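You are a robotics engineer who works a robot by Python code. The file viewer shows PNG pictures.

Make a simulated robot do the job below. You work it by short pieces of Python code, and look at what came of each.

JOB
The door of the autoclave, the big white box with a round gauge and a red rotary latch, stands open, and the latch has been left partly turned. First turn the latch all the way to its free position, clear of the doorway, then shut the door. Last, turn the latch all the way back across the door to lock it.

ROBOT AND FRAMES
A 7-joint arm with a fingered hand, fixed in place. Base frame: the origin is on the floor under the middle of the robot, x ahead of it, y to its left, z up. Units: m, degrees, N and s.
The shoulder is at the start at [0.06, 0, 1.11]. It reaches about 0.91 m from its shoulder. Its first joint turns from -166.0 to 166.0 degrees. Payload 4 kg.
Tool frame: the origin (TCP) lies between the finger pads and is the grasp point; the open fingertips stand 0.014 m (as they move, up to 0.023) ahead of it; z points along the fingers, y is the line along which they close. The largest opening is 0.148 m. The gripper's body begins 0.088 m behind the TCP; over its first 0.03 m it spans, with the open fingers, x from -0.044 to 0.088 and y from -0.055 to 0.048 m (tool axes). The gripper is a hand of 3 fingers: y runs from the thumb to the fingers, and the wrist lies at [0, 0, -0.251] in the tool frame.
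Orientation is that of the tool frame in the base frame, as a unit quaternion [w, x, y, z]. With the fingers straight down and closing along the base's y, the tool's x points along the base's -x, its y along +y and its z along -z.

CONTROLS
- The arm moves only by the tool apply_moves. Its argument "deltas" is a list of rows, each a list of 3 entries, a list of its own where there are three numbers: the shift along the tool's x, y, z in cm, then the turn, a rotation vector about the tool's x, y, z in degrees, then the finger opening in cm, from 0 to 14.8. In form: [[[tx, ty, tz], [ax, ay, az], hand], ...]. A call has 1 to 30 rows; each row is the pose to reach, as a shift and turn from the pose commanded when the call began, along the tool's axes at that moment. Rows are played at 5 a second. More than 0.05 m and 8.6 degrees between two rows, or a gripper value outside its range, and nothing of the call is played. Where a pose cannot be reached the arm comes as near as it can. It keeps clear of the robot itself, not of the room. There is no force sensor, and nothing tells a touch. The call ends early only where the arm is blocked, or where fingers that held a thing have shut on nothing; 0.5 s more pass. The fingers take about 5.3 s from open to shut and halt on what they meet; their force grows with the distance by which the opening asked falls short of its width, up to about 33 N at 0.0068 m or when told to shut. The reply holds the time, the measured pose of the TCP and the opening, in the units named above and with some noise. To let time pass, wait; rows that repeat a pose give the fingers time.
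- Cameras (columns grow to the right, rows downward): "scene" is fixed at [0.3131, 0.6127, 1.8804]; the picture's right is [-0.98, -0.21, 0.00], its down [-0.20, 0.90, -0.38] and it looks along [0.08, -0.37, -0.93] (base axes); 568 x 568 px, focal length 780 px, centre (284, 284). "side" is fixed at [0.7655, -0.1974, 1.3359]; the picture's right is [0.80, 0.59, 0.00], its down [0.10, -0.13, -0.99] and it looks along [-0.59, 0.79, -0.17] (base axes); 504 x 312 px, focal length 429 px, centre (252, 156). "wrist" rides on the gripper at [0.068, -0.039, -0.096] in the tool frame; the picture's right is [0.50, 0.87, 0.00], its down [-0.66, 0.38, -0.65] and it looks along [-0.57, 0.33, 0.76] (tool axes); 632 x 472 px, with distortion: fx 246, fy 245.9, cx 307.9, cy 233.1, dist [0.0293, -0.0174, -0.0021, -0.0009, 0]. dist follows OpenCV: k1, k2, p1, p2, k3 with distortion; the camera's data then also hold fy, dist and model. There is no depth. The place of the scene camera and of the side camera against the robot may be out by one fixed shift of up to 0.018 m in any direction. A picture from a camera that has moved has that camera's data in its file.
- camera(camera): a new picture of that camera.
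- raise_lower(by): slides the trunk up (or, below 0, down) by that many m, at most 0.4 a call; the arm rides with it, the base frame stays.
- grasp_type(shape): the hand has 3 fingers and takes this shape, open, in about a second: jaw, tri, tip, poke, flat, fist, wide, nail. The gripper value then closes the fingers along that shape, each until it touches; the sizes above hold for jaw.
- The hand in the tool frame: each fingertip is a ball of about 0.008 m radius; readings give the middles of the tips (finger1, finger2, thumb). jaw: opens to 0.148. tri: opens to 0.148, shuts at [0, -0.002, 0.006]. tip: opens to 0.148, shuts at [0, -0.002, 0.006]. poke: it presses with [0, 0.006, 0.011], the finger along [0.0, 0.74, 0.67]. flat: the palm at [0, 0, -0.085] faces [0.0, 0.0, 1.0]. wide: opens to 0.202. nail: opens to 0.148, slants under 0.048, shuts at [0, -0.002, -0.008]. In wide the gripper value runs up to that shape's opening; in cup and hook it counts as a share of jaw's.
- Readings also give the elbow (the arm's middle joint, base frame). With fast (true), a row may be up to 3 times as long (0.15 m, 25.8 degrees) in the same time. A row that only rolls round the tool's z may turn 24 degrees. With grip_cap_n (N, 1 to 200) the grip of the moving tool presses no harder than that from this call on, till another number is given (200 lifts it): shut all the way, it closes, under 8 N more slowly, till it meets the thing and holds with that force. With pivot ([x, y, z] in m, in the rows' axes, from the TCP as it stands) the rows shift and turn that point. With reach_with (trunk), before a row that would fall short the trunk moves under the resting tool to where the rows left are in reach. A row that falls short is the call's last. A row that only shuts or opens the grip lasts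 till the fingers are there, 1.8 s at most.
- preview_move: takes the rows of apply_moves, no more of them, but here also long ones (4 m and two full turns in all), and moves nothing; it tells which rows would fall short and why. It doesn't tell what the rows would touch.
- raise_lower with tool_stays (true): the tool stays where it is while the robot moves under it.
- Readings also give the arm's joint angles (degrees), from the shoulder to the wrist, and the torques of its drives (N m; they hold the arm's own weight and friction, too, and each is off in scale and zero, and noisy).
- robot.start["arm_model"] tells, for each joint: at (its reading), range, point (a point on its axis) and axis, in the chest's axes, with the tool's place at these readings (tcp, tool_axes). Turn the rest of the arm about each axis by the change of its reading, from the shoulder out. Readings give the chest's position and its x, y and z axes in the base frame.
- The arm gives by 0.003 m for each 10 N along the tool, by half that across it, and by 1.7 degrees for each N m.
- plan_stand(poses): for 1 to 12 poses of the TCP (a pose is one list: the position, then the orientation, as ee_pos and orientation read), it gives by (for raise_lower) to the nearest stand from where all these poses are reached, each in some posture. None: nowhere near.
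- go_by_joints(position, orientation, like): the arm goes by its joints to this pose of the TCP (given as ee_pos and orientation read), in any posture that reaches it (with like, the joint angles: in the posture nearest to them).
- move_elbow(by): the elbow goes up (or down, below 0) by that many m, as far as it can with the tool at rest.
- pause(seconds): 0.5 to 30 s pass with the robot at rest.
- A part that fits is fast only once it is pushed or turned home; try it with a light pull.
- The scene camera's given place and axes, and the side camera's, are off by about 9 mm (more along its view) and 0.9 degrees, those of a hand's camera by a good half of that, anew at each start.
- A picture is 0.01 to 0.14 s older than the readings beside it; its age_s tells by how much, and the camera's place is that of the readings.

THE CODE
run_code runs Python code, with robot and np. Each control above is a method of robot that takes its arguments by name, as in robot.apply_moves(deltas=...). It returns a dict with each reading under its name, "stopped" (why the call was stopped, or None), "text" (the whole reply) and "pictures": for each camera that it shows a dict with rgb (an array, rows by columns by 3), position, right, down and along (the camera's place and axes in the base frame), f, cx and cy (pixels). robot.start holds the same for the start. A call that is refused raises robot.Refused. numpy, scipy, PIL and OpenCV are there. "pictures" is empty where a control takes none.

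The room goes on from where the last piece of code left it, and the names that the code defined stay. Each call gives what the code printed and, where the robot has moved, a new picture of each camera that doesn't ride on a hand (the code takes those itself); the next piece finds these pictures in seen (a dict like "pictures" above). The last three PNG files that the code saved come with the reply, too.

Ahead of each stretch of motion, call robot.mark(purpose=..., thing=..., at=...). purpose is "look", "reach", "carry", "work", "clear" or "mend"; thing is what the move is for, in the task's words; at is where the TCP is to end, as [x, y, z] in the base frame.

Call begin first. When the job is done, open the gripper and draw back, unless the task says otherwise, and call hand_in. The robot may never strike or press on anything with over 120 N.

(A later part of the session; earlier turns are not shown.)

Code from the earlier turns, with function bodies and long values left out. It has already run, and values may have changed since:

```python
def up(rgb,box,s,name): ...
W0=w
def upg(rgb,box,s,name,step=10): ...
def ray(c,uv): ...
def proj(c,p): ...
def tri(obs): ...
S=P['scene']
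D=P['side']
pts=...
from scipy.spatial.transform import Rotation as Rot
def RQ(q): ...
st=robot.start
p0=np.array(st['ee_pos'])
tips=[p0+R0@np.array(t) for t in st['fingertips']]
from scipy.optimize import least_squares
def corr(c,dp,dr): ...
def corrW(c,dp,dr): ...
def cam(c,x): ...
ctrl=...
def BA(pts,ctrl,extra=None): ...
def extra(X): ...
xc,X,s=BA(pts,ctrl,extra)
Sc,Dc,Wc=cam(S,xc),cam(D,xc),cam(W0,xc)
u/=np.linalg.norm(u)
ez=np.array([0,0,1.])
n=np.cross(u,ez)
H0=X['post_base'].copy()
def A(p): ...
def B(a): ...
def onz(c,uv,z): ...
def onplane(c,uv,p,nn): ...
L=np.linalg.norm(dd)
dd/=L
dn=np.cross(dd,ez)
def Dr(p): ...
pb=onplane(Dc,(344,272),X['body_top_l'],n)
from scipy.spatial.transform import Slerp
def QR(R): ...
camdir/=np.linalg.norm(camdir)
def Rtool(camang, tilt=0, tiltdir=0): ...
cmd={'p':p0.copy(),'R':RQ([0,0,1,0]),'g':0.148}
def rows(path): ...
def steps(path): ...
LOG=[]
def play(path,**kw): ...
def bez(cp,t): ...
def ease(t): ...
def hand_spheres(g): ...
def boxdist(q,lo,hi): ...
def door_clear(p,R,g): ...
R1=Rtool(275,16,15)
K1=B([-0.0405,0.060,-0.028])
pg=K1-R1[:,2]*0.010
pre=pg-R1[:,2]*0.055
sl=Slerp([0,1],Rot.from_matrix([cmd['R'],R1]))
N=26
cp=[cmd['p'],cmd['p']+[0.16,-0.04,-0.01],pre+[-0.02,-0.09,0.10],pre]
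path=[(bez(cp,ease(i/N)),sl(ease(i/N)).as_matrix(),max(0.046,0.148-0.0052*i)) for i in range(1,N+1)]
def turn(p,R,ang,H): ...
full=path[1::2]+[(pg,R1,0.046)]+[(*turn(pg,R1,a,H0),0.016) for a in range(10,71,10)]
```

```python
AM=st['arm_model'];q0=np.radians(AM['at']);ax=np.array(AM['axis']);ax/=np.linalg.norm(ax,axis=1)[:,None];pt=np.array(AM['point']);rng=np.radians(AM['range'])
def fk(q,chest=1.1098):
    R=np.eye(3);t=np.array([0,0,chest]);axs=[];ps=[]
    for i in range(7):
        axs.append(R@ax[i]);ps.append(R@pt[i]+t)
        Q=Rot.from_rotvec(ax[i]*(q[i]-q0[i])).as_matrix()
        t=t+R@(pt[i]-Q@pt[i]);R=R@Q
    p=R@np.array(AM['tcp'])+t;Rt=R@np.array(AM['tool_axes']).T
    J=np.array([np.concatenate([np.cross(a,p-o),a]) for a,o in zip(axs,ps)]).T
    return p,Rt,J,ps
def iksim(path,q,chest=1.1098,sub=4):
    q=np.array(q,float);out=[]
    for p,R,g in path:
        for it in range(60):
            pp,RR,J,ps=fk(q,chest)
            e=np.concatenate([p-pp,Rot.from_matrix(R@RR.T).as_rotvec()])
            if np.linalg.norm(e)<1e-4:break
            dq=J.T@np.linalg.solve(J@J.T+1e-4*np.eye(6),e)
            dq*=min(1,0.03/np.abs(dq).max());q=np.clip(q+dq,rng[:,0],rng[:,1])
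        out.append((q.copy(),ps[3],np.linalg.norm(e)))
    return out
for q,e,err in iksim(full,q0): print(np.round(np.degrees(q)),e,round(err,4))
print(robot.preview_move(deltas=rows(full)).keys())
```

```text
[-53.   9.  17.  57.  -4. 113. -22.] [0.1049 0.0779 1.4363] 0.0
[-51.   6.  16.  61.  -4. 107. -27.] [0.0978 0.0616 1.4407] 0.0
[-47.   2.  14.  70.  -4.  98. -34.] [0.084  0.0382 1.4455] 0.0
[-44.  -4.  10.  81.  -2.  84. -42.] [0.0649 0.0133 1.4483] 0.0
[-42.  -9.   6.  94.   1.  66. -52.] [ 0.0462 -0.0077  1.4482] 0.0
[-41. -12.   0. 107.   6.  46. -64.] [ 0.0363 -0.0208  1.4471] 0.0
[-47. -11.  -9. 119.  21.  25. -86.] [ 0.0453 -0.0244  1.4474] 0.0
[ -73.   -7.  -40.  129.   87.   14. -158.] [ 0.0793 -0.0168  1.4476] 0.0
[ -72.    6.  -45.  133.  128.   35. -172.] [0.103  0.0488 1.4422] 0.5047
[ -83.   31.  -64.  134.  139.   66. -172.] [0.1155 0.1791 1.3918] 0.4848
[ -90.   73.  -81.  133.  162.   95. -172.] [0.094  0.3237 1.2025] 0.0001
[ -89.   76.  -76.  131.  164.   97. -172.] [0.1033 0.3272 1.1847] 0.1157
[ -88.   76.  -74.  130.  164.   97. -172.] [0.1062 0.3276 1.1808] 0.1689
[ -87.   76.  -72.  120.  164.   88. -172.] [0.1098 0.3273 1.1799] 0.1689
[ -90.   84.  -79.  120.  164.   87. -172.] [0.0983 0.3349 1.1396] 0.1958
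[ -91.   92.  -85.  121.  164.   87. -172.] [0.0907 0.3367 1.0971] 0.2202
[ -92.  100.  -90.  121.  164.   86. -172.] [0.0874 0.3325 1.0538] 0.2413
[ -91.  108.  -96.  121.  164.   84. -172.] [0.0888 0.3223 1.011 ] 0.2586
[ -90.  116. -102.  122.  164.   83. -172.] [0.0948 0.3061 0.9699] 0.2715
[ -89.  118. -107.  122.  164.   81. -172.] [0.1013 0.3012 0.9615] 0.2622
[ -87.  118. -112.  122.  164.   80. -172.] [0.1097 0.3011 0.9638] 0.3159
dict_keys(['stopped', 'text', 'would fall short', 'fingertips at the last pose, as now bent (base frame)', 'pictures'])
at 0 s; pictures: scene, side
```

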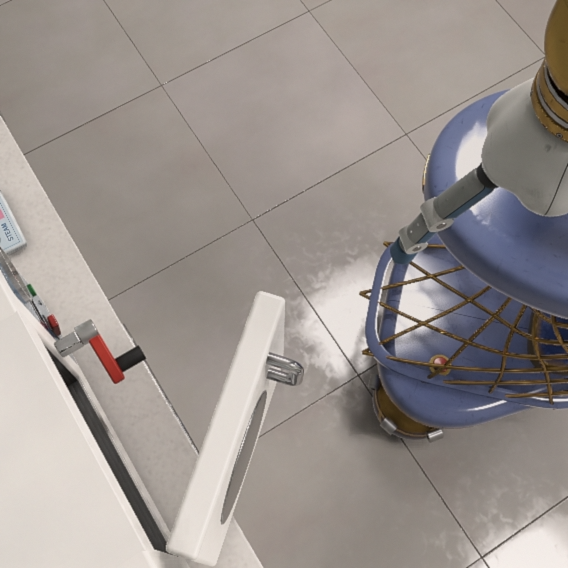

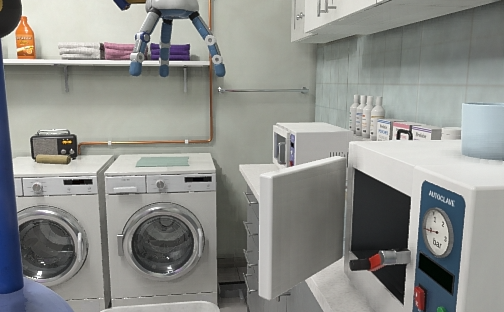

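```python
def ikpref(p,R,qpref,w=np.array([1,.2,3,.2,1,.2,.2]),chest=1.1098):
    def res(q):
        pp,RR,J,ps=fk(q,chest)
        return np.concatenate([(p-pp)*1000,Rot.from_matrix(R@RR.T).as_rotvec()*300,w*(q-qpref)])
    return least_squares(res,np.clip(qpref,rng[:,0]+.01,rng[:,1]-.01),bounds=(rng[:,0],rng[:,1])).x
for j3 in(-20,0,20):
    qp=ikpref(pre,R1,np.radians([-35,30,j3,120,0,-60,-60]))
    print(np.round(np.degrees(qp)),fk(qp)[3][3])
qp=ikpref(pre,R1,np.radians([-35,30,10,120,0,-60,-60]))
N=26
pathJ=[]
for i in range(1,N+1):
    q=q0+(qp-q0)*ease(i/N);p,R,_,_=fk(q);R=Rot.from_matrix(R).as_matrix()
    pathJ.append((p,R,max(0.046,0.148-0.0052*i)))
pathJ[-1]=(pre,R1,0.046)
print(steps(pathJ))
tail=[(pg,R1,0.046)]+[(*turn(pg,R1,a,H0),0.016) for a in (20,40,60)]
for (p,R,g),(q,e,err) in zip(pathJ+tail,iksim(pathJ+tail,q0)): print(p,round(door_clear(p,R,g),3),np.round(np.degrees(q)),e,round(err,4))
full=pathJ[1::2]+[(pg,R1,0.046)]+[(*turn(pg,R1,a,H0),0.016) for a in range(10,161,10)]
print(robot.preview_move(deltas=rows(full))['text'])
```

```text
[-46.  37. -19. 129. -31. -78. -47.] [0.2281 0.1543 1.3599]
[-29.  35.  -1. 129. -33. -73. -55.] [0.2543 0.1073 1.3656]
[-13.  36.  18. 129. -35. -67. -64.] [0.2791 0.06   1.361 ]
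(np.float64(0.042040279876612685), np.float64(5.4933236917122255))
[0.2061 0.3474 1.3507] 0.175 [-54.  11.  18.  55.  -4. 114. -20.] [0.1075 0.0842 1.4344] 0.0
[0.2143 0.3548 1.3442] 0.168 [-54.  11.  17.  56.  -4. 112. -20.] [0.1091 0.0852 1.4339] 0.0
[0.2277 0.3661 1.3338] 0.156 [-53.  11.  17.  58.  -5. 108. -21.] [0.1118 0.0869 1.433 ] 0.0
[0.246  0.3803 1.3201] 0.14 [-52.  12.  17.  60.  -5. 103. -22.] [0.1154 0.089  1.4319] 0.0
[0.2689 0.3961 1.3033] 0.12 [-52.  13.  16.  62.  -6.  97. -24.] [0.1199 0.0915 1.4304] 0.0
[0.2959 0.4122 1.284 ] 0.1 [-51.  14.  15.  65.  -7.  90. -25.] [0.1253 0.0942 1.4285] 0.0
[0.326  0.4277 1.2628] 0.062 [-49.  15.  15.  68.  -8.  82. -27.] [0.1314 0.097  1.4264] 0.0001
[0.3583 0.4414 1.2402] 0.027 [-48.  16.  14.  72. -10.  73. -29.] [0.1383 0.0997 1.4239] 0.0
[0.3913 0.4527 1.2168] 0.005 [-47.  17.  13.  76. -11.  64. -31.] [0.1459 0.1023 1.421 ] 0.0
[0.4236 0.4612 1.1931] -0.009 [-45.  18.  12.  80. -13.  54. -34.] [0.1541 0.1045 1.4179] 0.0001
[0.4538 0.4667 1.1697] -0.012 [-43.  20.  12.  84. -14.  43. -36.] [0.1628 0.1063 1.4145] 0.0001
[0.4805 0.4693 1.1471] -0.025 [-41.  21.  11.  88. -15.  33. -39.] [0.1721 0.1076 1.4107] 0.0
[0.5026 0.4693 1.1258] -0.01 [-39.  23.  11.  92. -17.  22. -41.] [0.1819 0.1079 1.4068] 0.0
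[0.5194 0.4668 1.1061] 0.006 [-37.  24.  11.  96. -18.  12. -44.] [0.1923 0.1072 1.4025] 0.0
[0.5307 0.4623 1.0886] 0.003 [-34.  26.  12. 101. -20.   1. -47.] [0.2035 0.1049 1.3981] 0.0
[0.5367 0.456  1.0737] 0.013 [-31.  27.  12. 105. -22.  -9. -49.] [0.2144 0.1019 1.3935] 0.0
[0.5379 0.4484 1.0616] 0.023 [-29.  28.  13. 109. -24. -19. -51.] [0.2241 0.099  1.389 ] 0.0001
[0.5352 0.4396 1.0525] 0.031 [-27.  30.  12. 113. -26. -28. -52.] [0.2328 0.0962 1.3847] 0.0
[0.5296 0.43   1.0463] 0.036 [-25.  31.  12. 116. -28. -37. -54.] [0.2407 0.0933 1.3806] 0.0
[0.5223 0.42   1.0429] 0.038 [-24.  32.  12. 119. -30. -45. -55.] [0.2479 0.0903 1.3767] 0.0001
[0.5142 0.4101 1.0417] 0.04 [-22.  33.  11. 122. -31. -52. -57.] [0.2542 0.0872 1.3732] 0.0
[0.5062 0.4008 1.0421] 0.041 [-21.  34.  11. 125. -32. -58. -58.] [0.2596 0.0843 1.3701] 0.0
[0.4992 0.3927 1.0434] 0.035 [-20.  34.  11. 127. -33. -63. -59.] [0.264  0.0817 1.3675] 0.0
[0.4938 0.3862 1.045 ] 0.032 [-19.  35.  11. 128. -34. -66. -60.] [0.2672 0.0797 1.3655] 0.0
[0.4902 0.382  1.0462] 0.03 [-19.  35.  11. 129. -34. -68. -61.] [0.2692 0.0783 1.3643] 0.0
[0.489  0.3805 1.0467] 0.029 [-19.  35.  11. 129. -34. -69. -61.] [0.2699 0.0778 1.3639] 0.0
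[0.5163 0.4281 1.0428] 0.035 [-22.  40.  12. 119. -31. -63. -60.] [0.2821 0.0986 1.3456] 0.0
[0.5245 0.4199 1.0315] 0.042 [-27.  38.   6. 120. -29. -59. -76.] [0.2674 0.1096 1.354 ] 0.0
[0.5349 0.4093 1.0248] 0.049 [-32.  36.   0. 120. -26. -55. -94.] [0.2516 0.1216 1.3611] 0.0
[0.5462 0.3978 1.0236] 0.055 [ -39.   35.   -6.  120.  -20.  -51. -112.] [0.2349 0.1352 1.3663] 0.0001
every row is in reach
fingertips at the last pose, as now bent (base frame): [[0.618, 0.303, 1.104], [0.568, 0.389, 1.003], [0.553, 0.424, 1.14]]
at 0 s; pictures: scene, side
```

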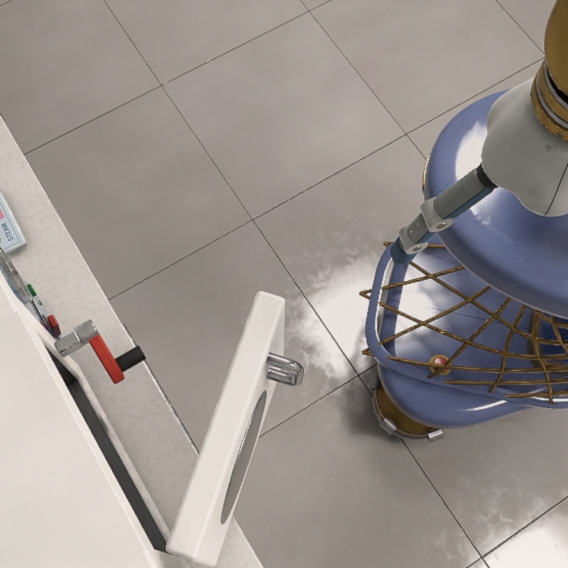

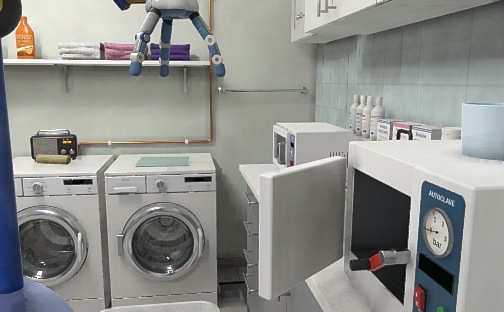

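```python
ts=np.linspace(0,1,15)[1:-1]
def qb(c,t): return q0+(qp-q0)*t+3*t*(1-t)**2*c[:7]+3*t*t*(1-t)*c[7:]
def res(c):
    return np.concatenate([(fk(qb(c,t))[0]-bez(cp,t))*np.array([60,100,60]) for t in ts]+[c*np.tile([3,2,4,2,6,2,6],2)])
c=least_squares(res,np.zeros(14)).x
N=26
pathJ=[]
for i in range(1,N+1):
    q=qb(c,ease(i/N));p,R,_,_=fk(q);R=Rot.from_matrix(R).as_matrix()
    pathJ.append((p,R,max(0.046,0.148-0.0052*i)))
pathJ[-1]=(pre,R1,0.046)
print(steps(pathJ))
for (p,R,g),(q,e,err) in zip(pathJ+tail,iksim(pathJ+tail,q0)): print(p,A(p),round(door_clear(p,R,g+0.01),3),np.round(np.degrees(q)),round(err,4))
full=pathJ[1::2]+[(pg,R1,0.046)]+[(*turn(pg,R1,a,H0),0.016) for a in range(10,161,10)]
print(robot.preview_move(deltas=rows(full))['text'])
print(robot.preview_move(deltas=rows(pathJ+[(pg,R1,0.046)]+[(*turn(pg,R1,a,H0),0.016) for a in (50,100,150)]))['text'])
```

```text
(np.float64(0.029822675934939508), np.float64(4.820292190651513))
[0.2049 0.3445 1.3528] [-0.1972  0.35    0.2827] 0.176 [-54.  10.  18.  56.  -4. 114. -20.] 0.0
[0.2096 0.3435 1.3524] [-0.1932  0.3473  0.2823] 0.176 [-54.   9.  17.  57.  -4. 112. -20.] 0.0
[0.2173 0.3419 1.3514] [-0.1866  0.3429  0.2814] 0.176 [-53.   7.  17.  60.  -5. 109. -21.] 0.0
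[0.2281 0.3396 1.3495] [-0.1774  0.3369  0.2795] 0.175 [-52.   5.  16.  64.  -6. 105. -22.] 0.0
[0.2418 0.3367 1.3462] [-0.1657  0.3291  0.2762] 0.172 [-51.   2.  16.  68.  -8. 100. -24.] 0.0
[0.2583 0.3332 1.3411] [-0.1516  0.3198  0.271 ] 0.169 [-50.  -1.  15.  73.  -9.  94. -25.] 0.0001
[0.2773 0.3293 1.3336] [-0.1355  0.3091  0.2635] 0.164 [-49.  -4.  14.  79. -11.  87. -27.] 0.0
[0.2981 0.3251 1.3233] [-0.1179  0.2973  0.2533] 0.157 [-48.  -7.  12.  85. -13.  79. -28.] 0.0
[0.3201 0.3209 1.3101] [-0.0995  0.2845  0.2401] 0.13 [-48.  -9.  11.  92. -14.  71. -30.] 0.0
[0.3425 0.3171 1.2938] [-0.081   0.2713  0.2238] 0.102 [-47. -11.   9.  98. -16.  62. -32.] 0.0
[0.3645 0.314  1.2747] [-0.0633  0.2578  0.2047] 0.074 [-46. -12.   8. 105. -18.  52. -33.] 0.0001
[0.3853 0.3121 1.2534] [-0.0474  0.2444  0.1833] 0.05 [-45. -13.   6. 111. -20.  42. -35.] 0.0
[0.4041 0.3116 1.2307] [-0.0338  0.2313  0.1606] 0.035 [-44. -12.   4. 117. -23.  32. -36.] 0.0
[0.4206 0.3129 1.2075] [-0.0231  0.2187  0.1374] 0.03 [-43. -11.   3. 122. -25.  21. -37.] 0.0
[0.4346 0.3163 1.1848] [-0.0157  0.2064  0.1148] 0.031 [-40.  -9.   3. 126. -29.  10. -37.] 0.0001
[0.4462 0.3217 1.1635] [-0.0114  0.1943  0.0934] 0.031 [-26.  -6.  13. 130. -34.  -2. -34.] 0.0
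[0.4557 0.3289 1.144 ] [-0.0099  0.1825  0.0739] 0.031 [-16.  -2.  22. 132. -25. -12. -47.] 0.0
[0.4635 0.3375 1.1264] [-0.0105  0.1709  0.0563] 0.031 [-15.   3.  21. 134. -24. -22. -52.] 0.0
[0.47   0.3466 1.1106] [-0.0124  0.1598  0.0405] 0.033 [-14.   9.  20. 134. -25. -31. -55.] 0.0
[0.4755 0.3556 1.0964] [-0.015   0.1496  0.0263] 0.029 [-14.  14.  20. 134. -26. -40. -58.] 0.0
[0.48   0.3637 1.0835] [-0.0175  0.1407  0.0134] 0.027 [-13.  20.  19. 134. -28. -48. -60.] 0.0001
[0.4835 0.3703 1.0718] [-0.0197  0.1336  0.0018] 0.026 [-13.  25.  19. 133. -30. -54. -62.] 0.0
[0.4861 0.3751 1.0618] [-0.0213  0.1283 -0.0083] 0.027 [-12.  30.  19. 131. -32. -60. -63.] 0.0
[0.4878 0.3783 1.0538] [-0.0224  0.1249 -0.0162] 0.027 [-12.  33.  19. 130. -33. -64. -64.] 0.0
[0.4887 0.38   1.0485] [-0.023   0.1231 -0.0215] 0.028 [-12.  36.  18. 130. -34. -66. -65.] 0.0001
[0.489  0.3805 1.0467] [-0.0232  0.1225 -0.0234] 0.028 [-12.  36.  18. 129. -35. -67. -65.] 0.0001
[0.5163 0.4281 1.0428] [-0.0378  0.0696 -0.0273] 0.035 [-16.  41.  19. 119. -32. -61. -65.] 0.0
[0.5245 0.4199 1.0315] [-0.0262  0.0696 -0.0386] 0.042 [-21.  38.  13. 120. -29. -57. -80.] 0.0
[0.5349 0.4093 1.0248] [-0.0114  0.0696 -0.0452] 0.049 [-26.  36.   7. 120. -25. -53. -98.] 0.0
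[0.5462 0.3978 1.0236] [ 0.0047  0.0696 -0.0464] 0.055 [ -33.   34.    1.  120.  -19.  -50. -116.] 0.0001
every row is in reach
fingertips at the last pose, as now bent (base frame): [[0.618, 0.303, 1.104], [0.568, 0.389, 1.003], [0.553, 0.424, 1.14]]
every row is in reach
fingertips at the last pose, as now bent (base frame): [[0.621, 0.3, 1.083], [0.559, 0.398, 1.0], [0.561, 0.415, 1.141]]
at 0 s; pictures: scene, side
```

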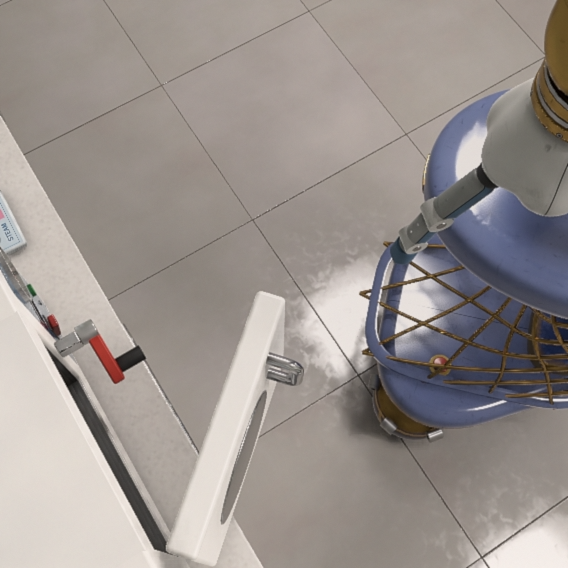

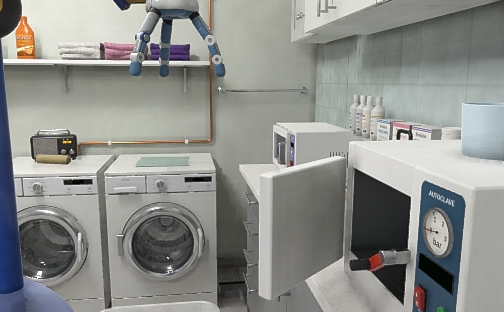

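```python
pathJ=[(p,R,max(0.046,0.148-0.0056*(i+1))) for i,(p,R,g) in enumerate(pathJ)]
robot.mark(purpose='reach',thing='red rotary latch',at=list(map(float,pg)))
r=play(pathJ)
W1=robot.camera(camera='wrist')['pictures']['wrist']
r1=r
upg(W1['rgb'],(0,0,632,472),2,'w.png',step=50)
```

```text
t: 5.7
ee_pos: [0.4871, 0.381, 1.0462]
orientation: [0.5, -0.219, 0.698, 0.463]
opening: 0.0463
shape: jaw
fingertips: [[0.0272, 0.0141, 0.0066], [-0.0273, 0.0144, 0.0059], [0.0, -0.0313, 0.0067]]
joint angles: [-10.9, 36.6, 19.6, 129.5, -34.7, -66.7, -65.6]
joint torques: [-0.19, -12.69, 0.77, -3.54, -0.13, -1.11, -0.05]
elbow: [0.2844, 0.0521, 1.3605]
joints allow a turn about the tool's z of: [360.0, -220.0]
trunk travel left (down, up): [-0.545, 0.045]
chest position: [-0.0003, -0.0001, 1.1101]
chest axes: [[1.0, 0.0, 0.0], [0.0, 1.0, -0.0001], [0.0, 0.0001, 1.0]]
stopped None err(u,n,z) mm [-1.7  1.  -0.5] rot err [-0.09  0.01 -0.02]
at 6 s; pictures: scene, side, w.png
```

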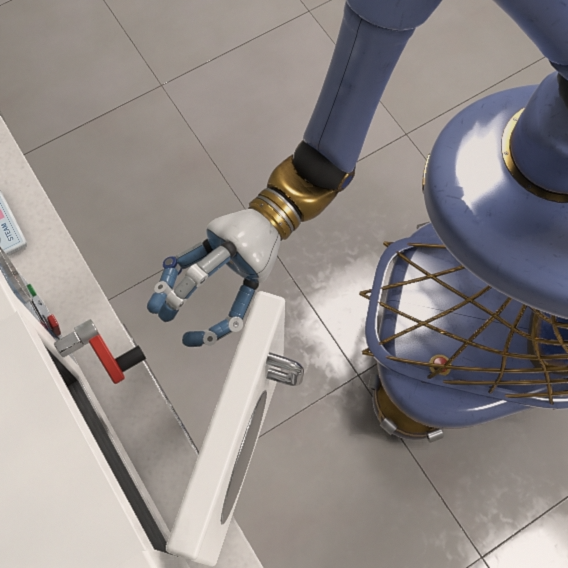

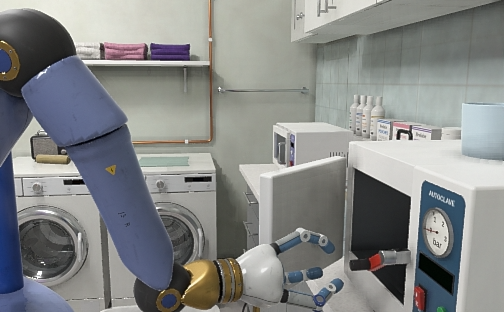

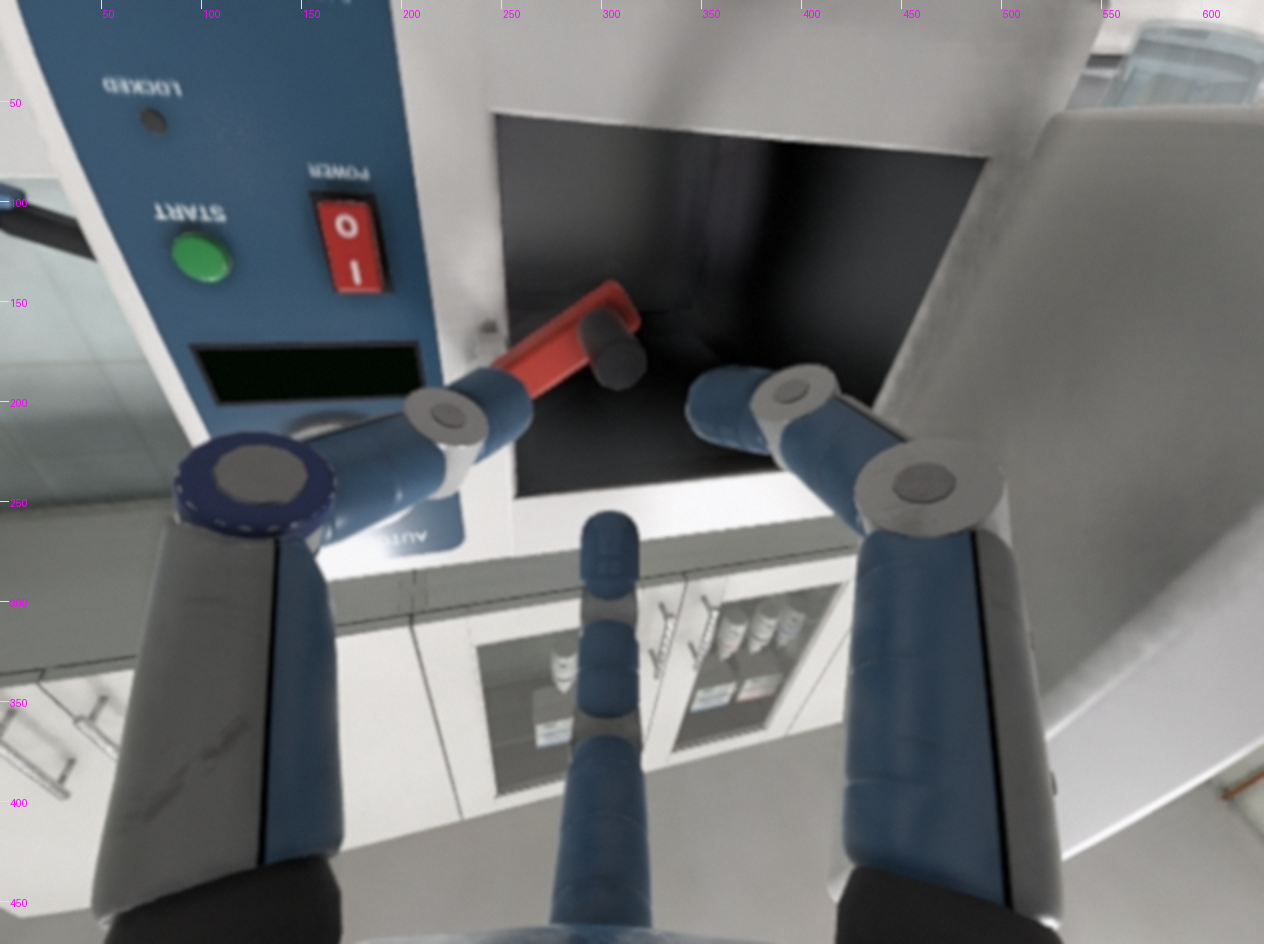

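```python
S1,D1=seen['scene'],seen['side']
rr=robot.camera(camera='wrist');print(rr['text']);print(W1['position'],rr['pictures']['wrist']['position'])
def tipsof(r): R=RQ(r['orientation']); return [np.array(r['ee_pos'])+R@np.array(t) for t in r['fingertips']]
tips1=tipsof(r1)
for t in tips1: print(t,proj(Sc,t),proj(Dc,t),proj(cam(W1,xc),t))
for k in('knob_end','hub_end','post_base','green','open_top_r'): print(k,proj(cam(W1,xc),X[k]))
upg(S1['rgb'],(45,280,225,400),6,'a.png')
upg(D1['rgb'],(290,225,430,312),8,'b.png')
upg(W1['rgb'],(200,120,400,290),5,'c.png')
```

```text
taken
[0.443  0.2903 0.975 ] [0.443  0.2903 0.975 ]
[0.4685 0.3977 1.0272] [188.0051 338.9119] [318.1055 272.5054] [363.6229 201.3242]
[0.49   0.3887 1.0765] [165.8423 313.4461] [328.7867 248.2094] [306.2263 268.96  ]
[0.5145 0.3719 1.0323] [154.2785 307.918 ] [337.6501 283.4034] [250.8371 201.9322]
knob_end [311.7405 182.7647]
hub_end [244.446 202.692]
post_base [243.4271 177.283 ]
green [100.1114 132.9416]
open_top_r [258.8711 248.4142]
at 6 s; pictures: a.png, b.png, c.png
```

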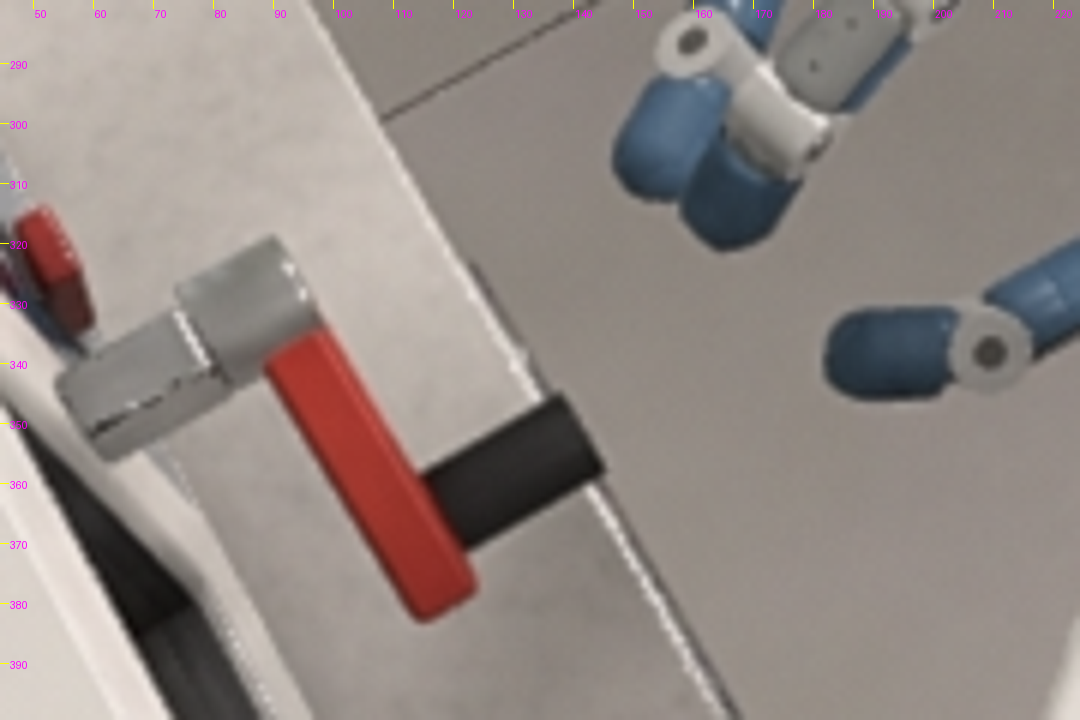

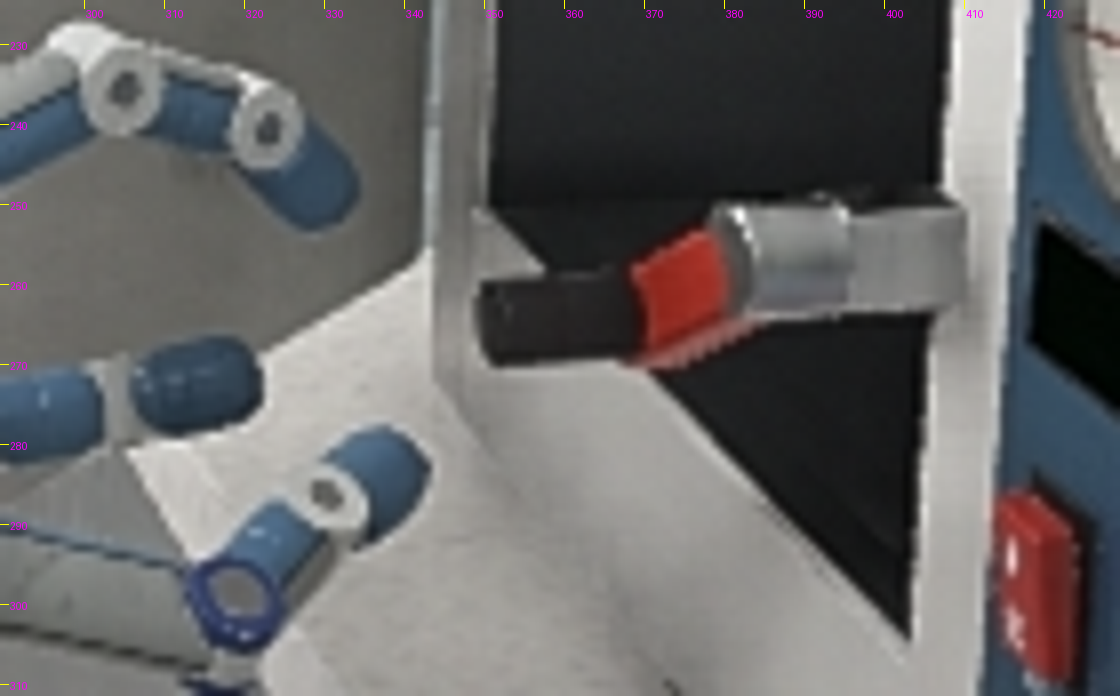

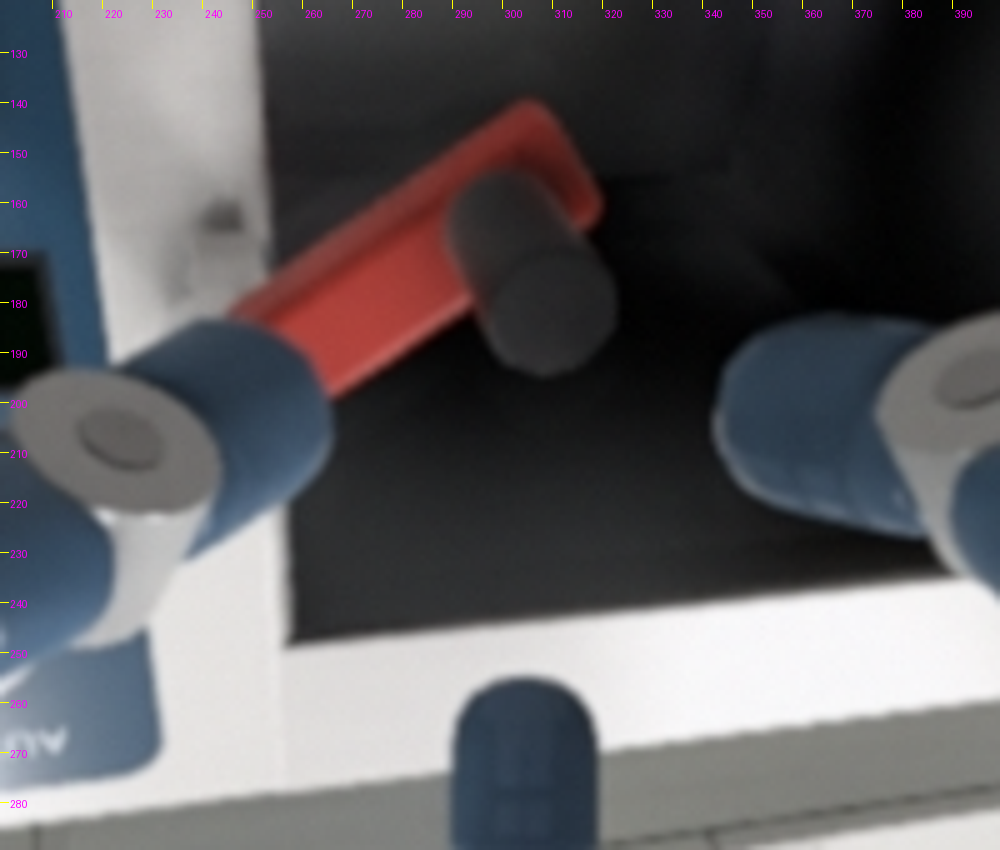

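```python
ctrl+= [(S,tips1[0],(189,338.5),.8),(S,tips1[1],(165.5,313.5),.8),(S,tips1[2],(154,305.7),.8),(D,tips1[0],(317.5,272),.6),(D,tips1[1],(329,248),.6),(D,tips1[2],(337.3,283.2),.6),(W1,tips1[0],(360,203),2),(W1,tips1[1],(304.5,268),1.5),(W1,tips1[2],(248,203),2)]
pts['knob_end']=[(S,(141.5,351.3)),(D,(351.3,264.7)),(W1,(310.5,182.5))]
pts['knob_base']=[(S,(118.5,364.5)),(W1,(301,165))]
pts['hub_end']=[(S,(94,325.7)),(D,(380.7,257.3)),(W0,(257,268))]
pts['green'].append((W1,(100,129.5)))
pts['open_top_r'].append((W1,(257.5,248.5)))
pts['open_bot_r']=[(D,(403.3,304.5)),(W1,(247,56.5))]
pts['open_bot_l']=[(D,(350.7,250.5)),(W1,(494,78))]
def extra2(X):
    return np.concatenate([extra(X),(X['open_top_r']-X['open_bot_r'])[:2]/.001,[(X['open_bot_l'][2]-X['open_bot_r'][2])/.001,(X['knob_end'][2]-X['knob_base'][2])/.0005]])
xc,X,s=BA(pts,ctrl,extra2)
print(s.cost);print(xc[0:3],np.degrees(xc[3:6]),xc[6:9],np.degrees(xc[9:12]),xc[12:15],xc[15:18],np.degrees(xc[18:21]))
for k in X: print(k,X[k],A(X[k]),[np.round(proj(cam(c,xc),X[k])-uv,1) for c,uv in pts[k]])
Sc,Dc=cam(S,xc),cam(D,xc)
W1c=cam(W1,xc)
# red bar front face edges
pf=X['knob_base']
for uv in[(265.5,199.5),(294,180.5),(319,164),(251,184.5),(288,159.5)]: print(uv,A(onplane(W1c,uv,pf,n)))
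```

```text
15.682652096359712
[-0.0012  0.0034 -0.0032] [1.362  0.5919 0.3632] [ 0.0009  0.0006 -0.0004] [-0.0084 -0.2869 -0.1737] [-0.0005  0.0082 -0.0068] [ 0.0024 -0.0048  0.0024] [ 0.0856 -0.5179 -0.4215]
knob_end [0.5116 0.4274 1.0415] [-0.0406  0.0735 -0.0286] [array([ 0.2, -0.1]), array([-0.2, -0.3]), array([-0.1, -0.2])]
hub_end [0.5627 0.4175 1.0696] [ 0.0023  0.0441 -0.0005] [array([ 0.3, -0.4]), array([0.4, 0.2]), array([ 0.5, -0.8])]
post_base [0.5925 0.451  1.0692] [-0.0005 -0.0007 -0.0009] [array([-0.1, -0.7]), array([ 0.1, -0.6]), array([ 0.2, -0.1])]
door_top_free_out [0.3635 0.3806 1.1769] [-0.1114  0.2117  0.1069] [array([-1.1,  0.4]), array([-0.2, -0.8]), array([-0. , -0.1])]
door_top_free_in [0.3887 0.3785 1.1773] [-0.0922  0.1952  0.1072] [array([-0.6,  0.8]), array([-0.2, -0.3]), array([-0.3, -0.2])]
door_top_hinge_in [0.4097 0.6211 1.1775] [-0.25    0.0099  0.1075] [array([0.6, 0.4]), array([ 0.7, -0.1]), array([-0.4, -0.5])]
door_top_hinge_out [0.3856 0.6228 1.1773] [-0.2683  0.0258  0.1072] [array([-0.1,  0.3]), array([-0.7,  0.2]), array([0.2, 0.1])]
door_bot_free_out [0.3639 0.3811 0.9617] [-0.1116  0.2111 -0.1083] [array([-0.2,  0. ]), array([-0.2, -0.2])]
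door_bot_hinge_out [0.3847 0.6231 0.9617] [-0.269   0.0262 -0.1084] [array([-0.2,  0. ]), array([-0.6,  0.3])]
open_top_r [0.5877 0.46   1.1584] [-0.0103 -0.0036  0.0883] [array([ 0. , -0.1]), array([-0.5,  0.2]), array([ 0.2, -0.2])]
body_top_l [0.4073 0.6446 1.2064] [-0.2685 -0.005   0.1363] [array([-0. ,  0.1]), array([0., 0.])]
body_top_r [0.6861 0.3632 1.2064] [ 0.1276 -0.0055  0.1363] [array([-0.1,  0.1]), array([0. , 0.3])]
gauge [0.6411 0.3996 1.132 ] [0.0702 0.0009 0.0619] [array([ 0. , -0.1]), array([-0. , -0.1])]
green [0.6578 0.3831 1.0312] [ 0.0936  0.0006 -0.0389] [array([0.2, 0.7]), array([-0.1,  0.6]), array([0.4, 1. ]), array([-0.1,  0.2])]
knob_base [0.5316 0.448  1.0414] [-0.0413  0.0448 -0.0286] [array([0.3, 0.6]), array([-0.2,  0.1])]
open_bot_r [0.5878 0.4601 0.9816] [-0.0103 -0.0037 -0.0884] [array([-0.1,  0.7]), array([0.1, 0.2])]
open_bot_l [0.4291 0.6212 0.9816] [-0.2365 -0.004  -0.0884] [array([-0.1, -0.1]), array([-0.1, -0.1])]
(265.5, 199.5) [-0.0147  0.0448 -0.0015]
(294, 180.5) [-0.0367  0.0448 -0.0166]
(319, 164) [-0.0553  0.0448 -0.0292]
(251, 184.5) [-0.0045  0.0448 -0.0147]
(288, 159.5) [-0.0315  0.0448 -0.033 ]
at 6 s; pictures: none, as the robot has not moved
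```

```python
HA=B([0.0012,0,-0.0003])
K1=B([-0.0409,0.0605,-0.0286])
pg=K1-R1[:,2]*0.006
a=cmd['p'].copy()
N=7
path=[(a+(pg-a)*ease(i/N),R1,0.046-0.010*i/N) for i in range(1,N+1)]+[(pg,R1,0.036),(pg,R1,0.0),(pg,R1,0.0)]
robot.mark(purpose='reach',thing='red rotary latch',at=list(map(float,pg)))
r=play(path,grip_cap_n=16)
r2=r
W2=robot.camera(camera='wrist')['pictures']['wrist']
print([A(t) for t in tipsof(r)])
upg(W2['rgb'],(150,100,470,340),3,'w.png',step=20)
S2=robot.camera(camera='scene')['pictures']['scene'];D2=robot.camera(camera='side')['pictures']['side']
upg(S2['rgb'],(45,280,225,400),5,'a.png')
upg(D2['rgb'],(290,225,430,312),7,'b.png')
```

```text
t: 9.2
ee_pos: [0.519, 0.4321, 1.0417]
orientation: [0.5, -0.219, 0.699, 0.462]
opening: 0.0144
shape: jaw
fingertips: [[0.0133, 0.008, 0.0057], [-0.0126, 0.007, 0.0042], [-0.0004, -0.0142, 0.0046]]
joint angles: [-15.4, 41.5, 20.5, 118.6, -31.5, -60.6, -65.3]
joint torques: [-0.26, -14.73, 1.23, -3.37, -0.04, -1.22, -0.06]
elbow: [0.2964, 0.077, 1.3366]
joints allow a turn about the tool's z of: [360.0, -220.0]
trunk travel left (down, up): [-0.545, 0.045]
chest position: [-0.0002, -0.0, 1.1101]
chest axes: [[1.0, 0.0, -0.0001], [0.0, 1.0, -0.0003], [0.0001, 0.0003, 1.0]]
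stopped None err(u,n,z) mm [ 0.5 -1.4 -0.2] rot err [ 0.04  0.09 -0.05]
[array([-0.0526,  0.0635, -0.0373]), array([-0.0411,  0.0601, -0.0143]), array([-0.0274,  0.0574, -0.0344])]
at 9 s; pictures: scene, side, w.png, a.png, b.png
```

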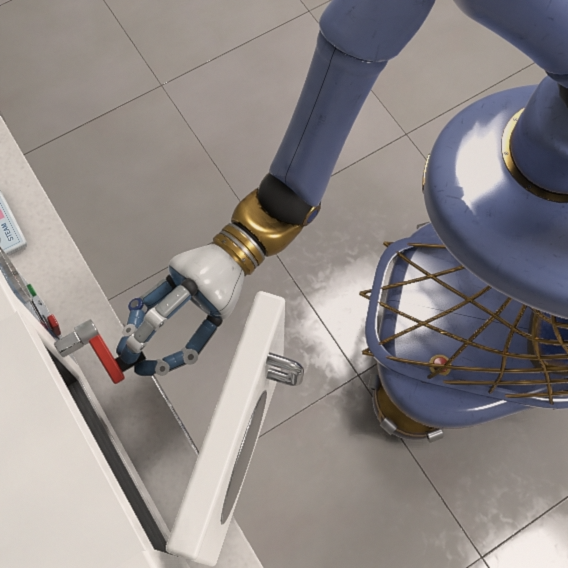

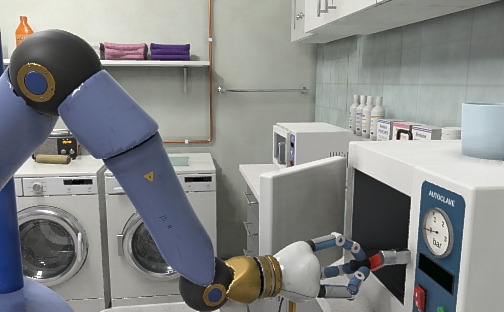

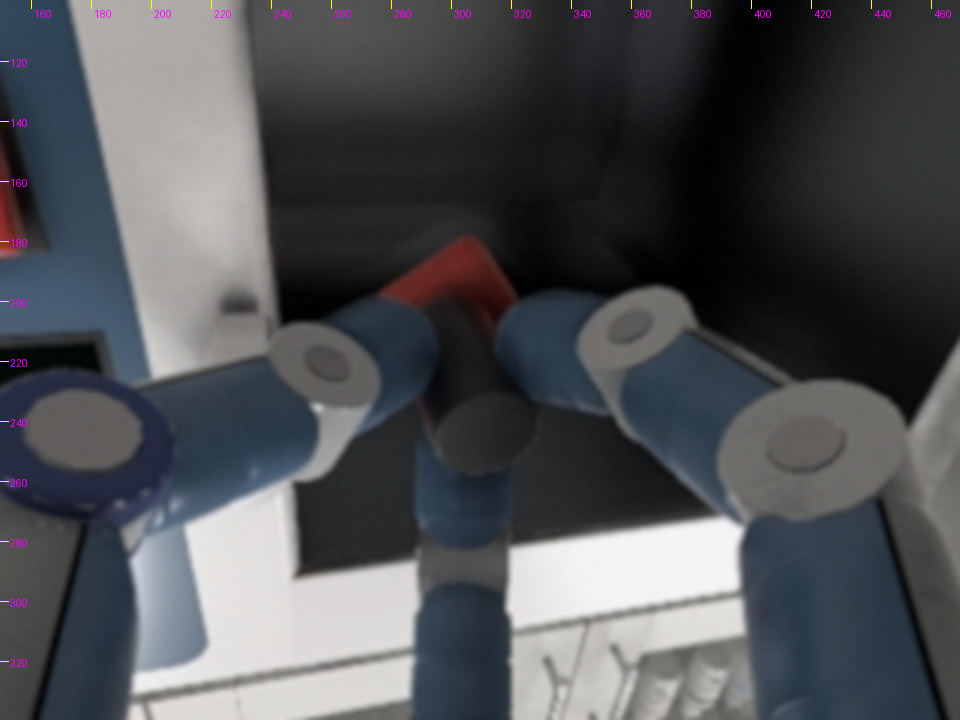

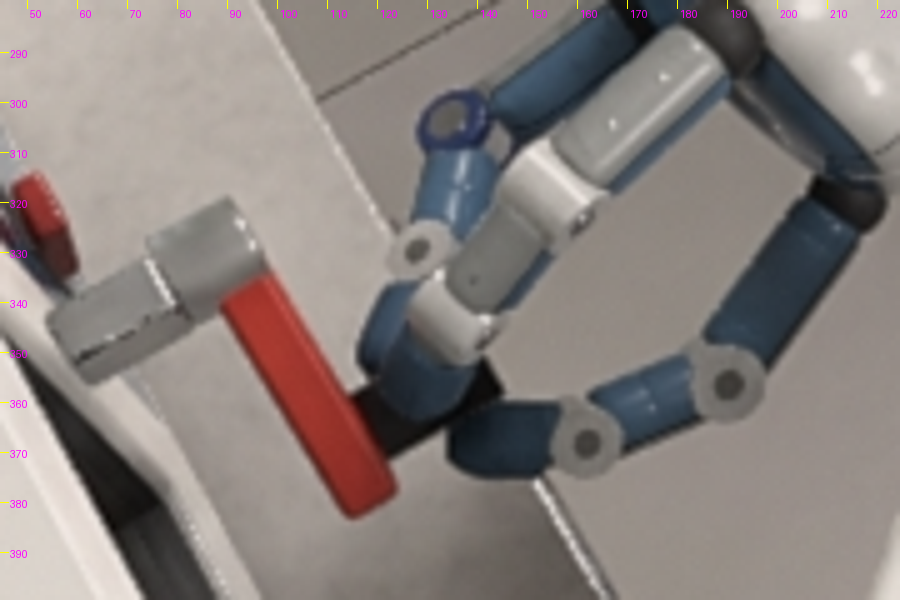

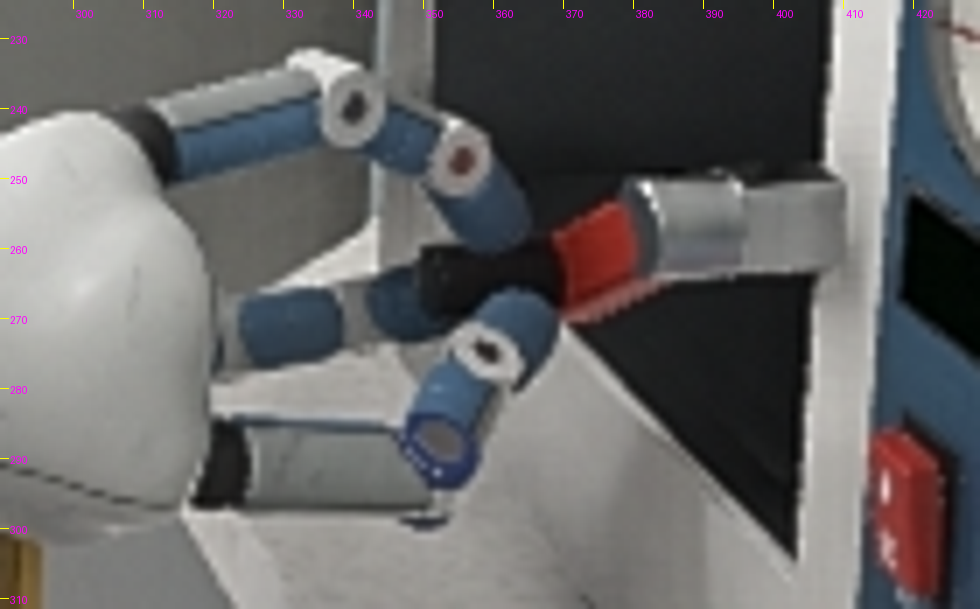

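```python
def arc(p,R,a0,a1,N,g=0.0): return [(*turn(p,R,a0+(a1-a0)*ease(i/N),HA),g) for i in range(1,N+1)]
def report(r):
    t=np.mean(tipsof(r),axis=0)-HA
    print('tips centre: angle below level %.1f radius %.4f n %.4f'%(np.degrees(np.arctan2(-t[2],-(t@u))),np.hypot(t[2],t@u),t@n))
def views():
    W=robot.camera(camera='wrist')['pictures']['wrist'];S_=robot.camera(camera='scene')['pictures']['scene'];D_=robot.camera(camera='side')['pictures']['side']
    upg(W['rgb'],(0,0,632,472),2,'w.png',step=50)
    upg(S_['rgb'],(25,260,225,410),5,'a.png')
    upg(D_['rgb'],(300,215,450,312),7,'b.png')
    return W,S_,D_
path=arc(pg,R1,0,56,14)
print(steps(path))
robot.mark(purpose='work',thing='red rotary latch',at=list(map(float,path[-1][0])))
r=play(path);r3=r;report(r)
W3,S3,D3=views()
```

```text
(np.float64(0.005111327741916716), np.float64(5.959183673469392))
t: 12.4
ee_pos: [0.546, 0.4028, 1.0206]
orientation: [0.6, -0.513, 0.605, 0.102]
opening: 0.0143
shape: jaw
fingertips: [[0.0119, 0.0068, 0.0059], [-0.0127, 0.0069, 0.0045], [-0.0004, -0.0142, 0.0046]]
joint angles: [-31.5, 35.6, 2.2, 119.2, -20.6, -50.6, -113.0]
joint torques: [0.93, -12.4, -2.33, -2.75, 0.41, 0.02, -0.1]
elbow: [0.2507, 0.1204, 1.3611]
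joints allow a turn about the tool's z of: [360.0, -170.0]
trunk travel left (down, up): [-0.545, 0.045]
chest position: [-0.0007, -0.0001, 1.1101]
chest axes: [[1.0, 0.0001, 0.0003], [-0.0001, 1.0, -0.0002], [-0.0003, 0.0002, 1.0]]
stopped None err(u,n,z) mm [-0.6  0.   0. ] rot err [ 0.08 -0.07 -0.18]
tips centre: angle below level 89.2 radius 0.0500 n 0.0614
at 12 s; pictures: scene, side, w.png, a.png, b.png
```

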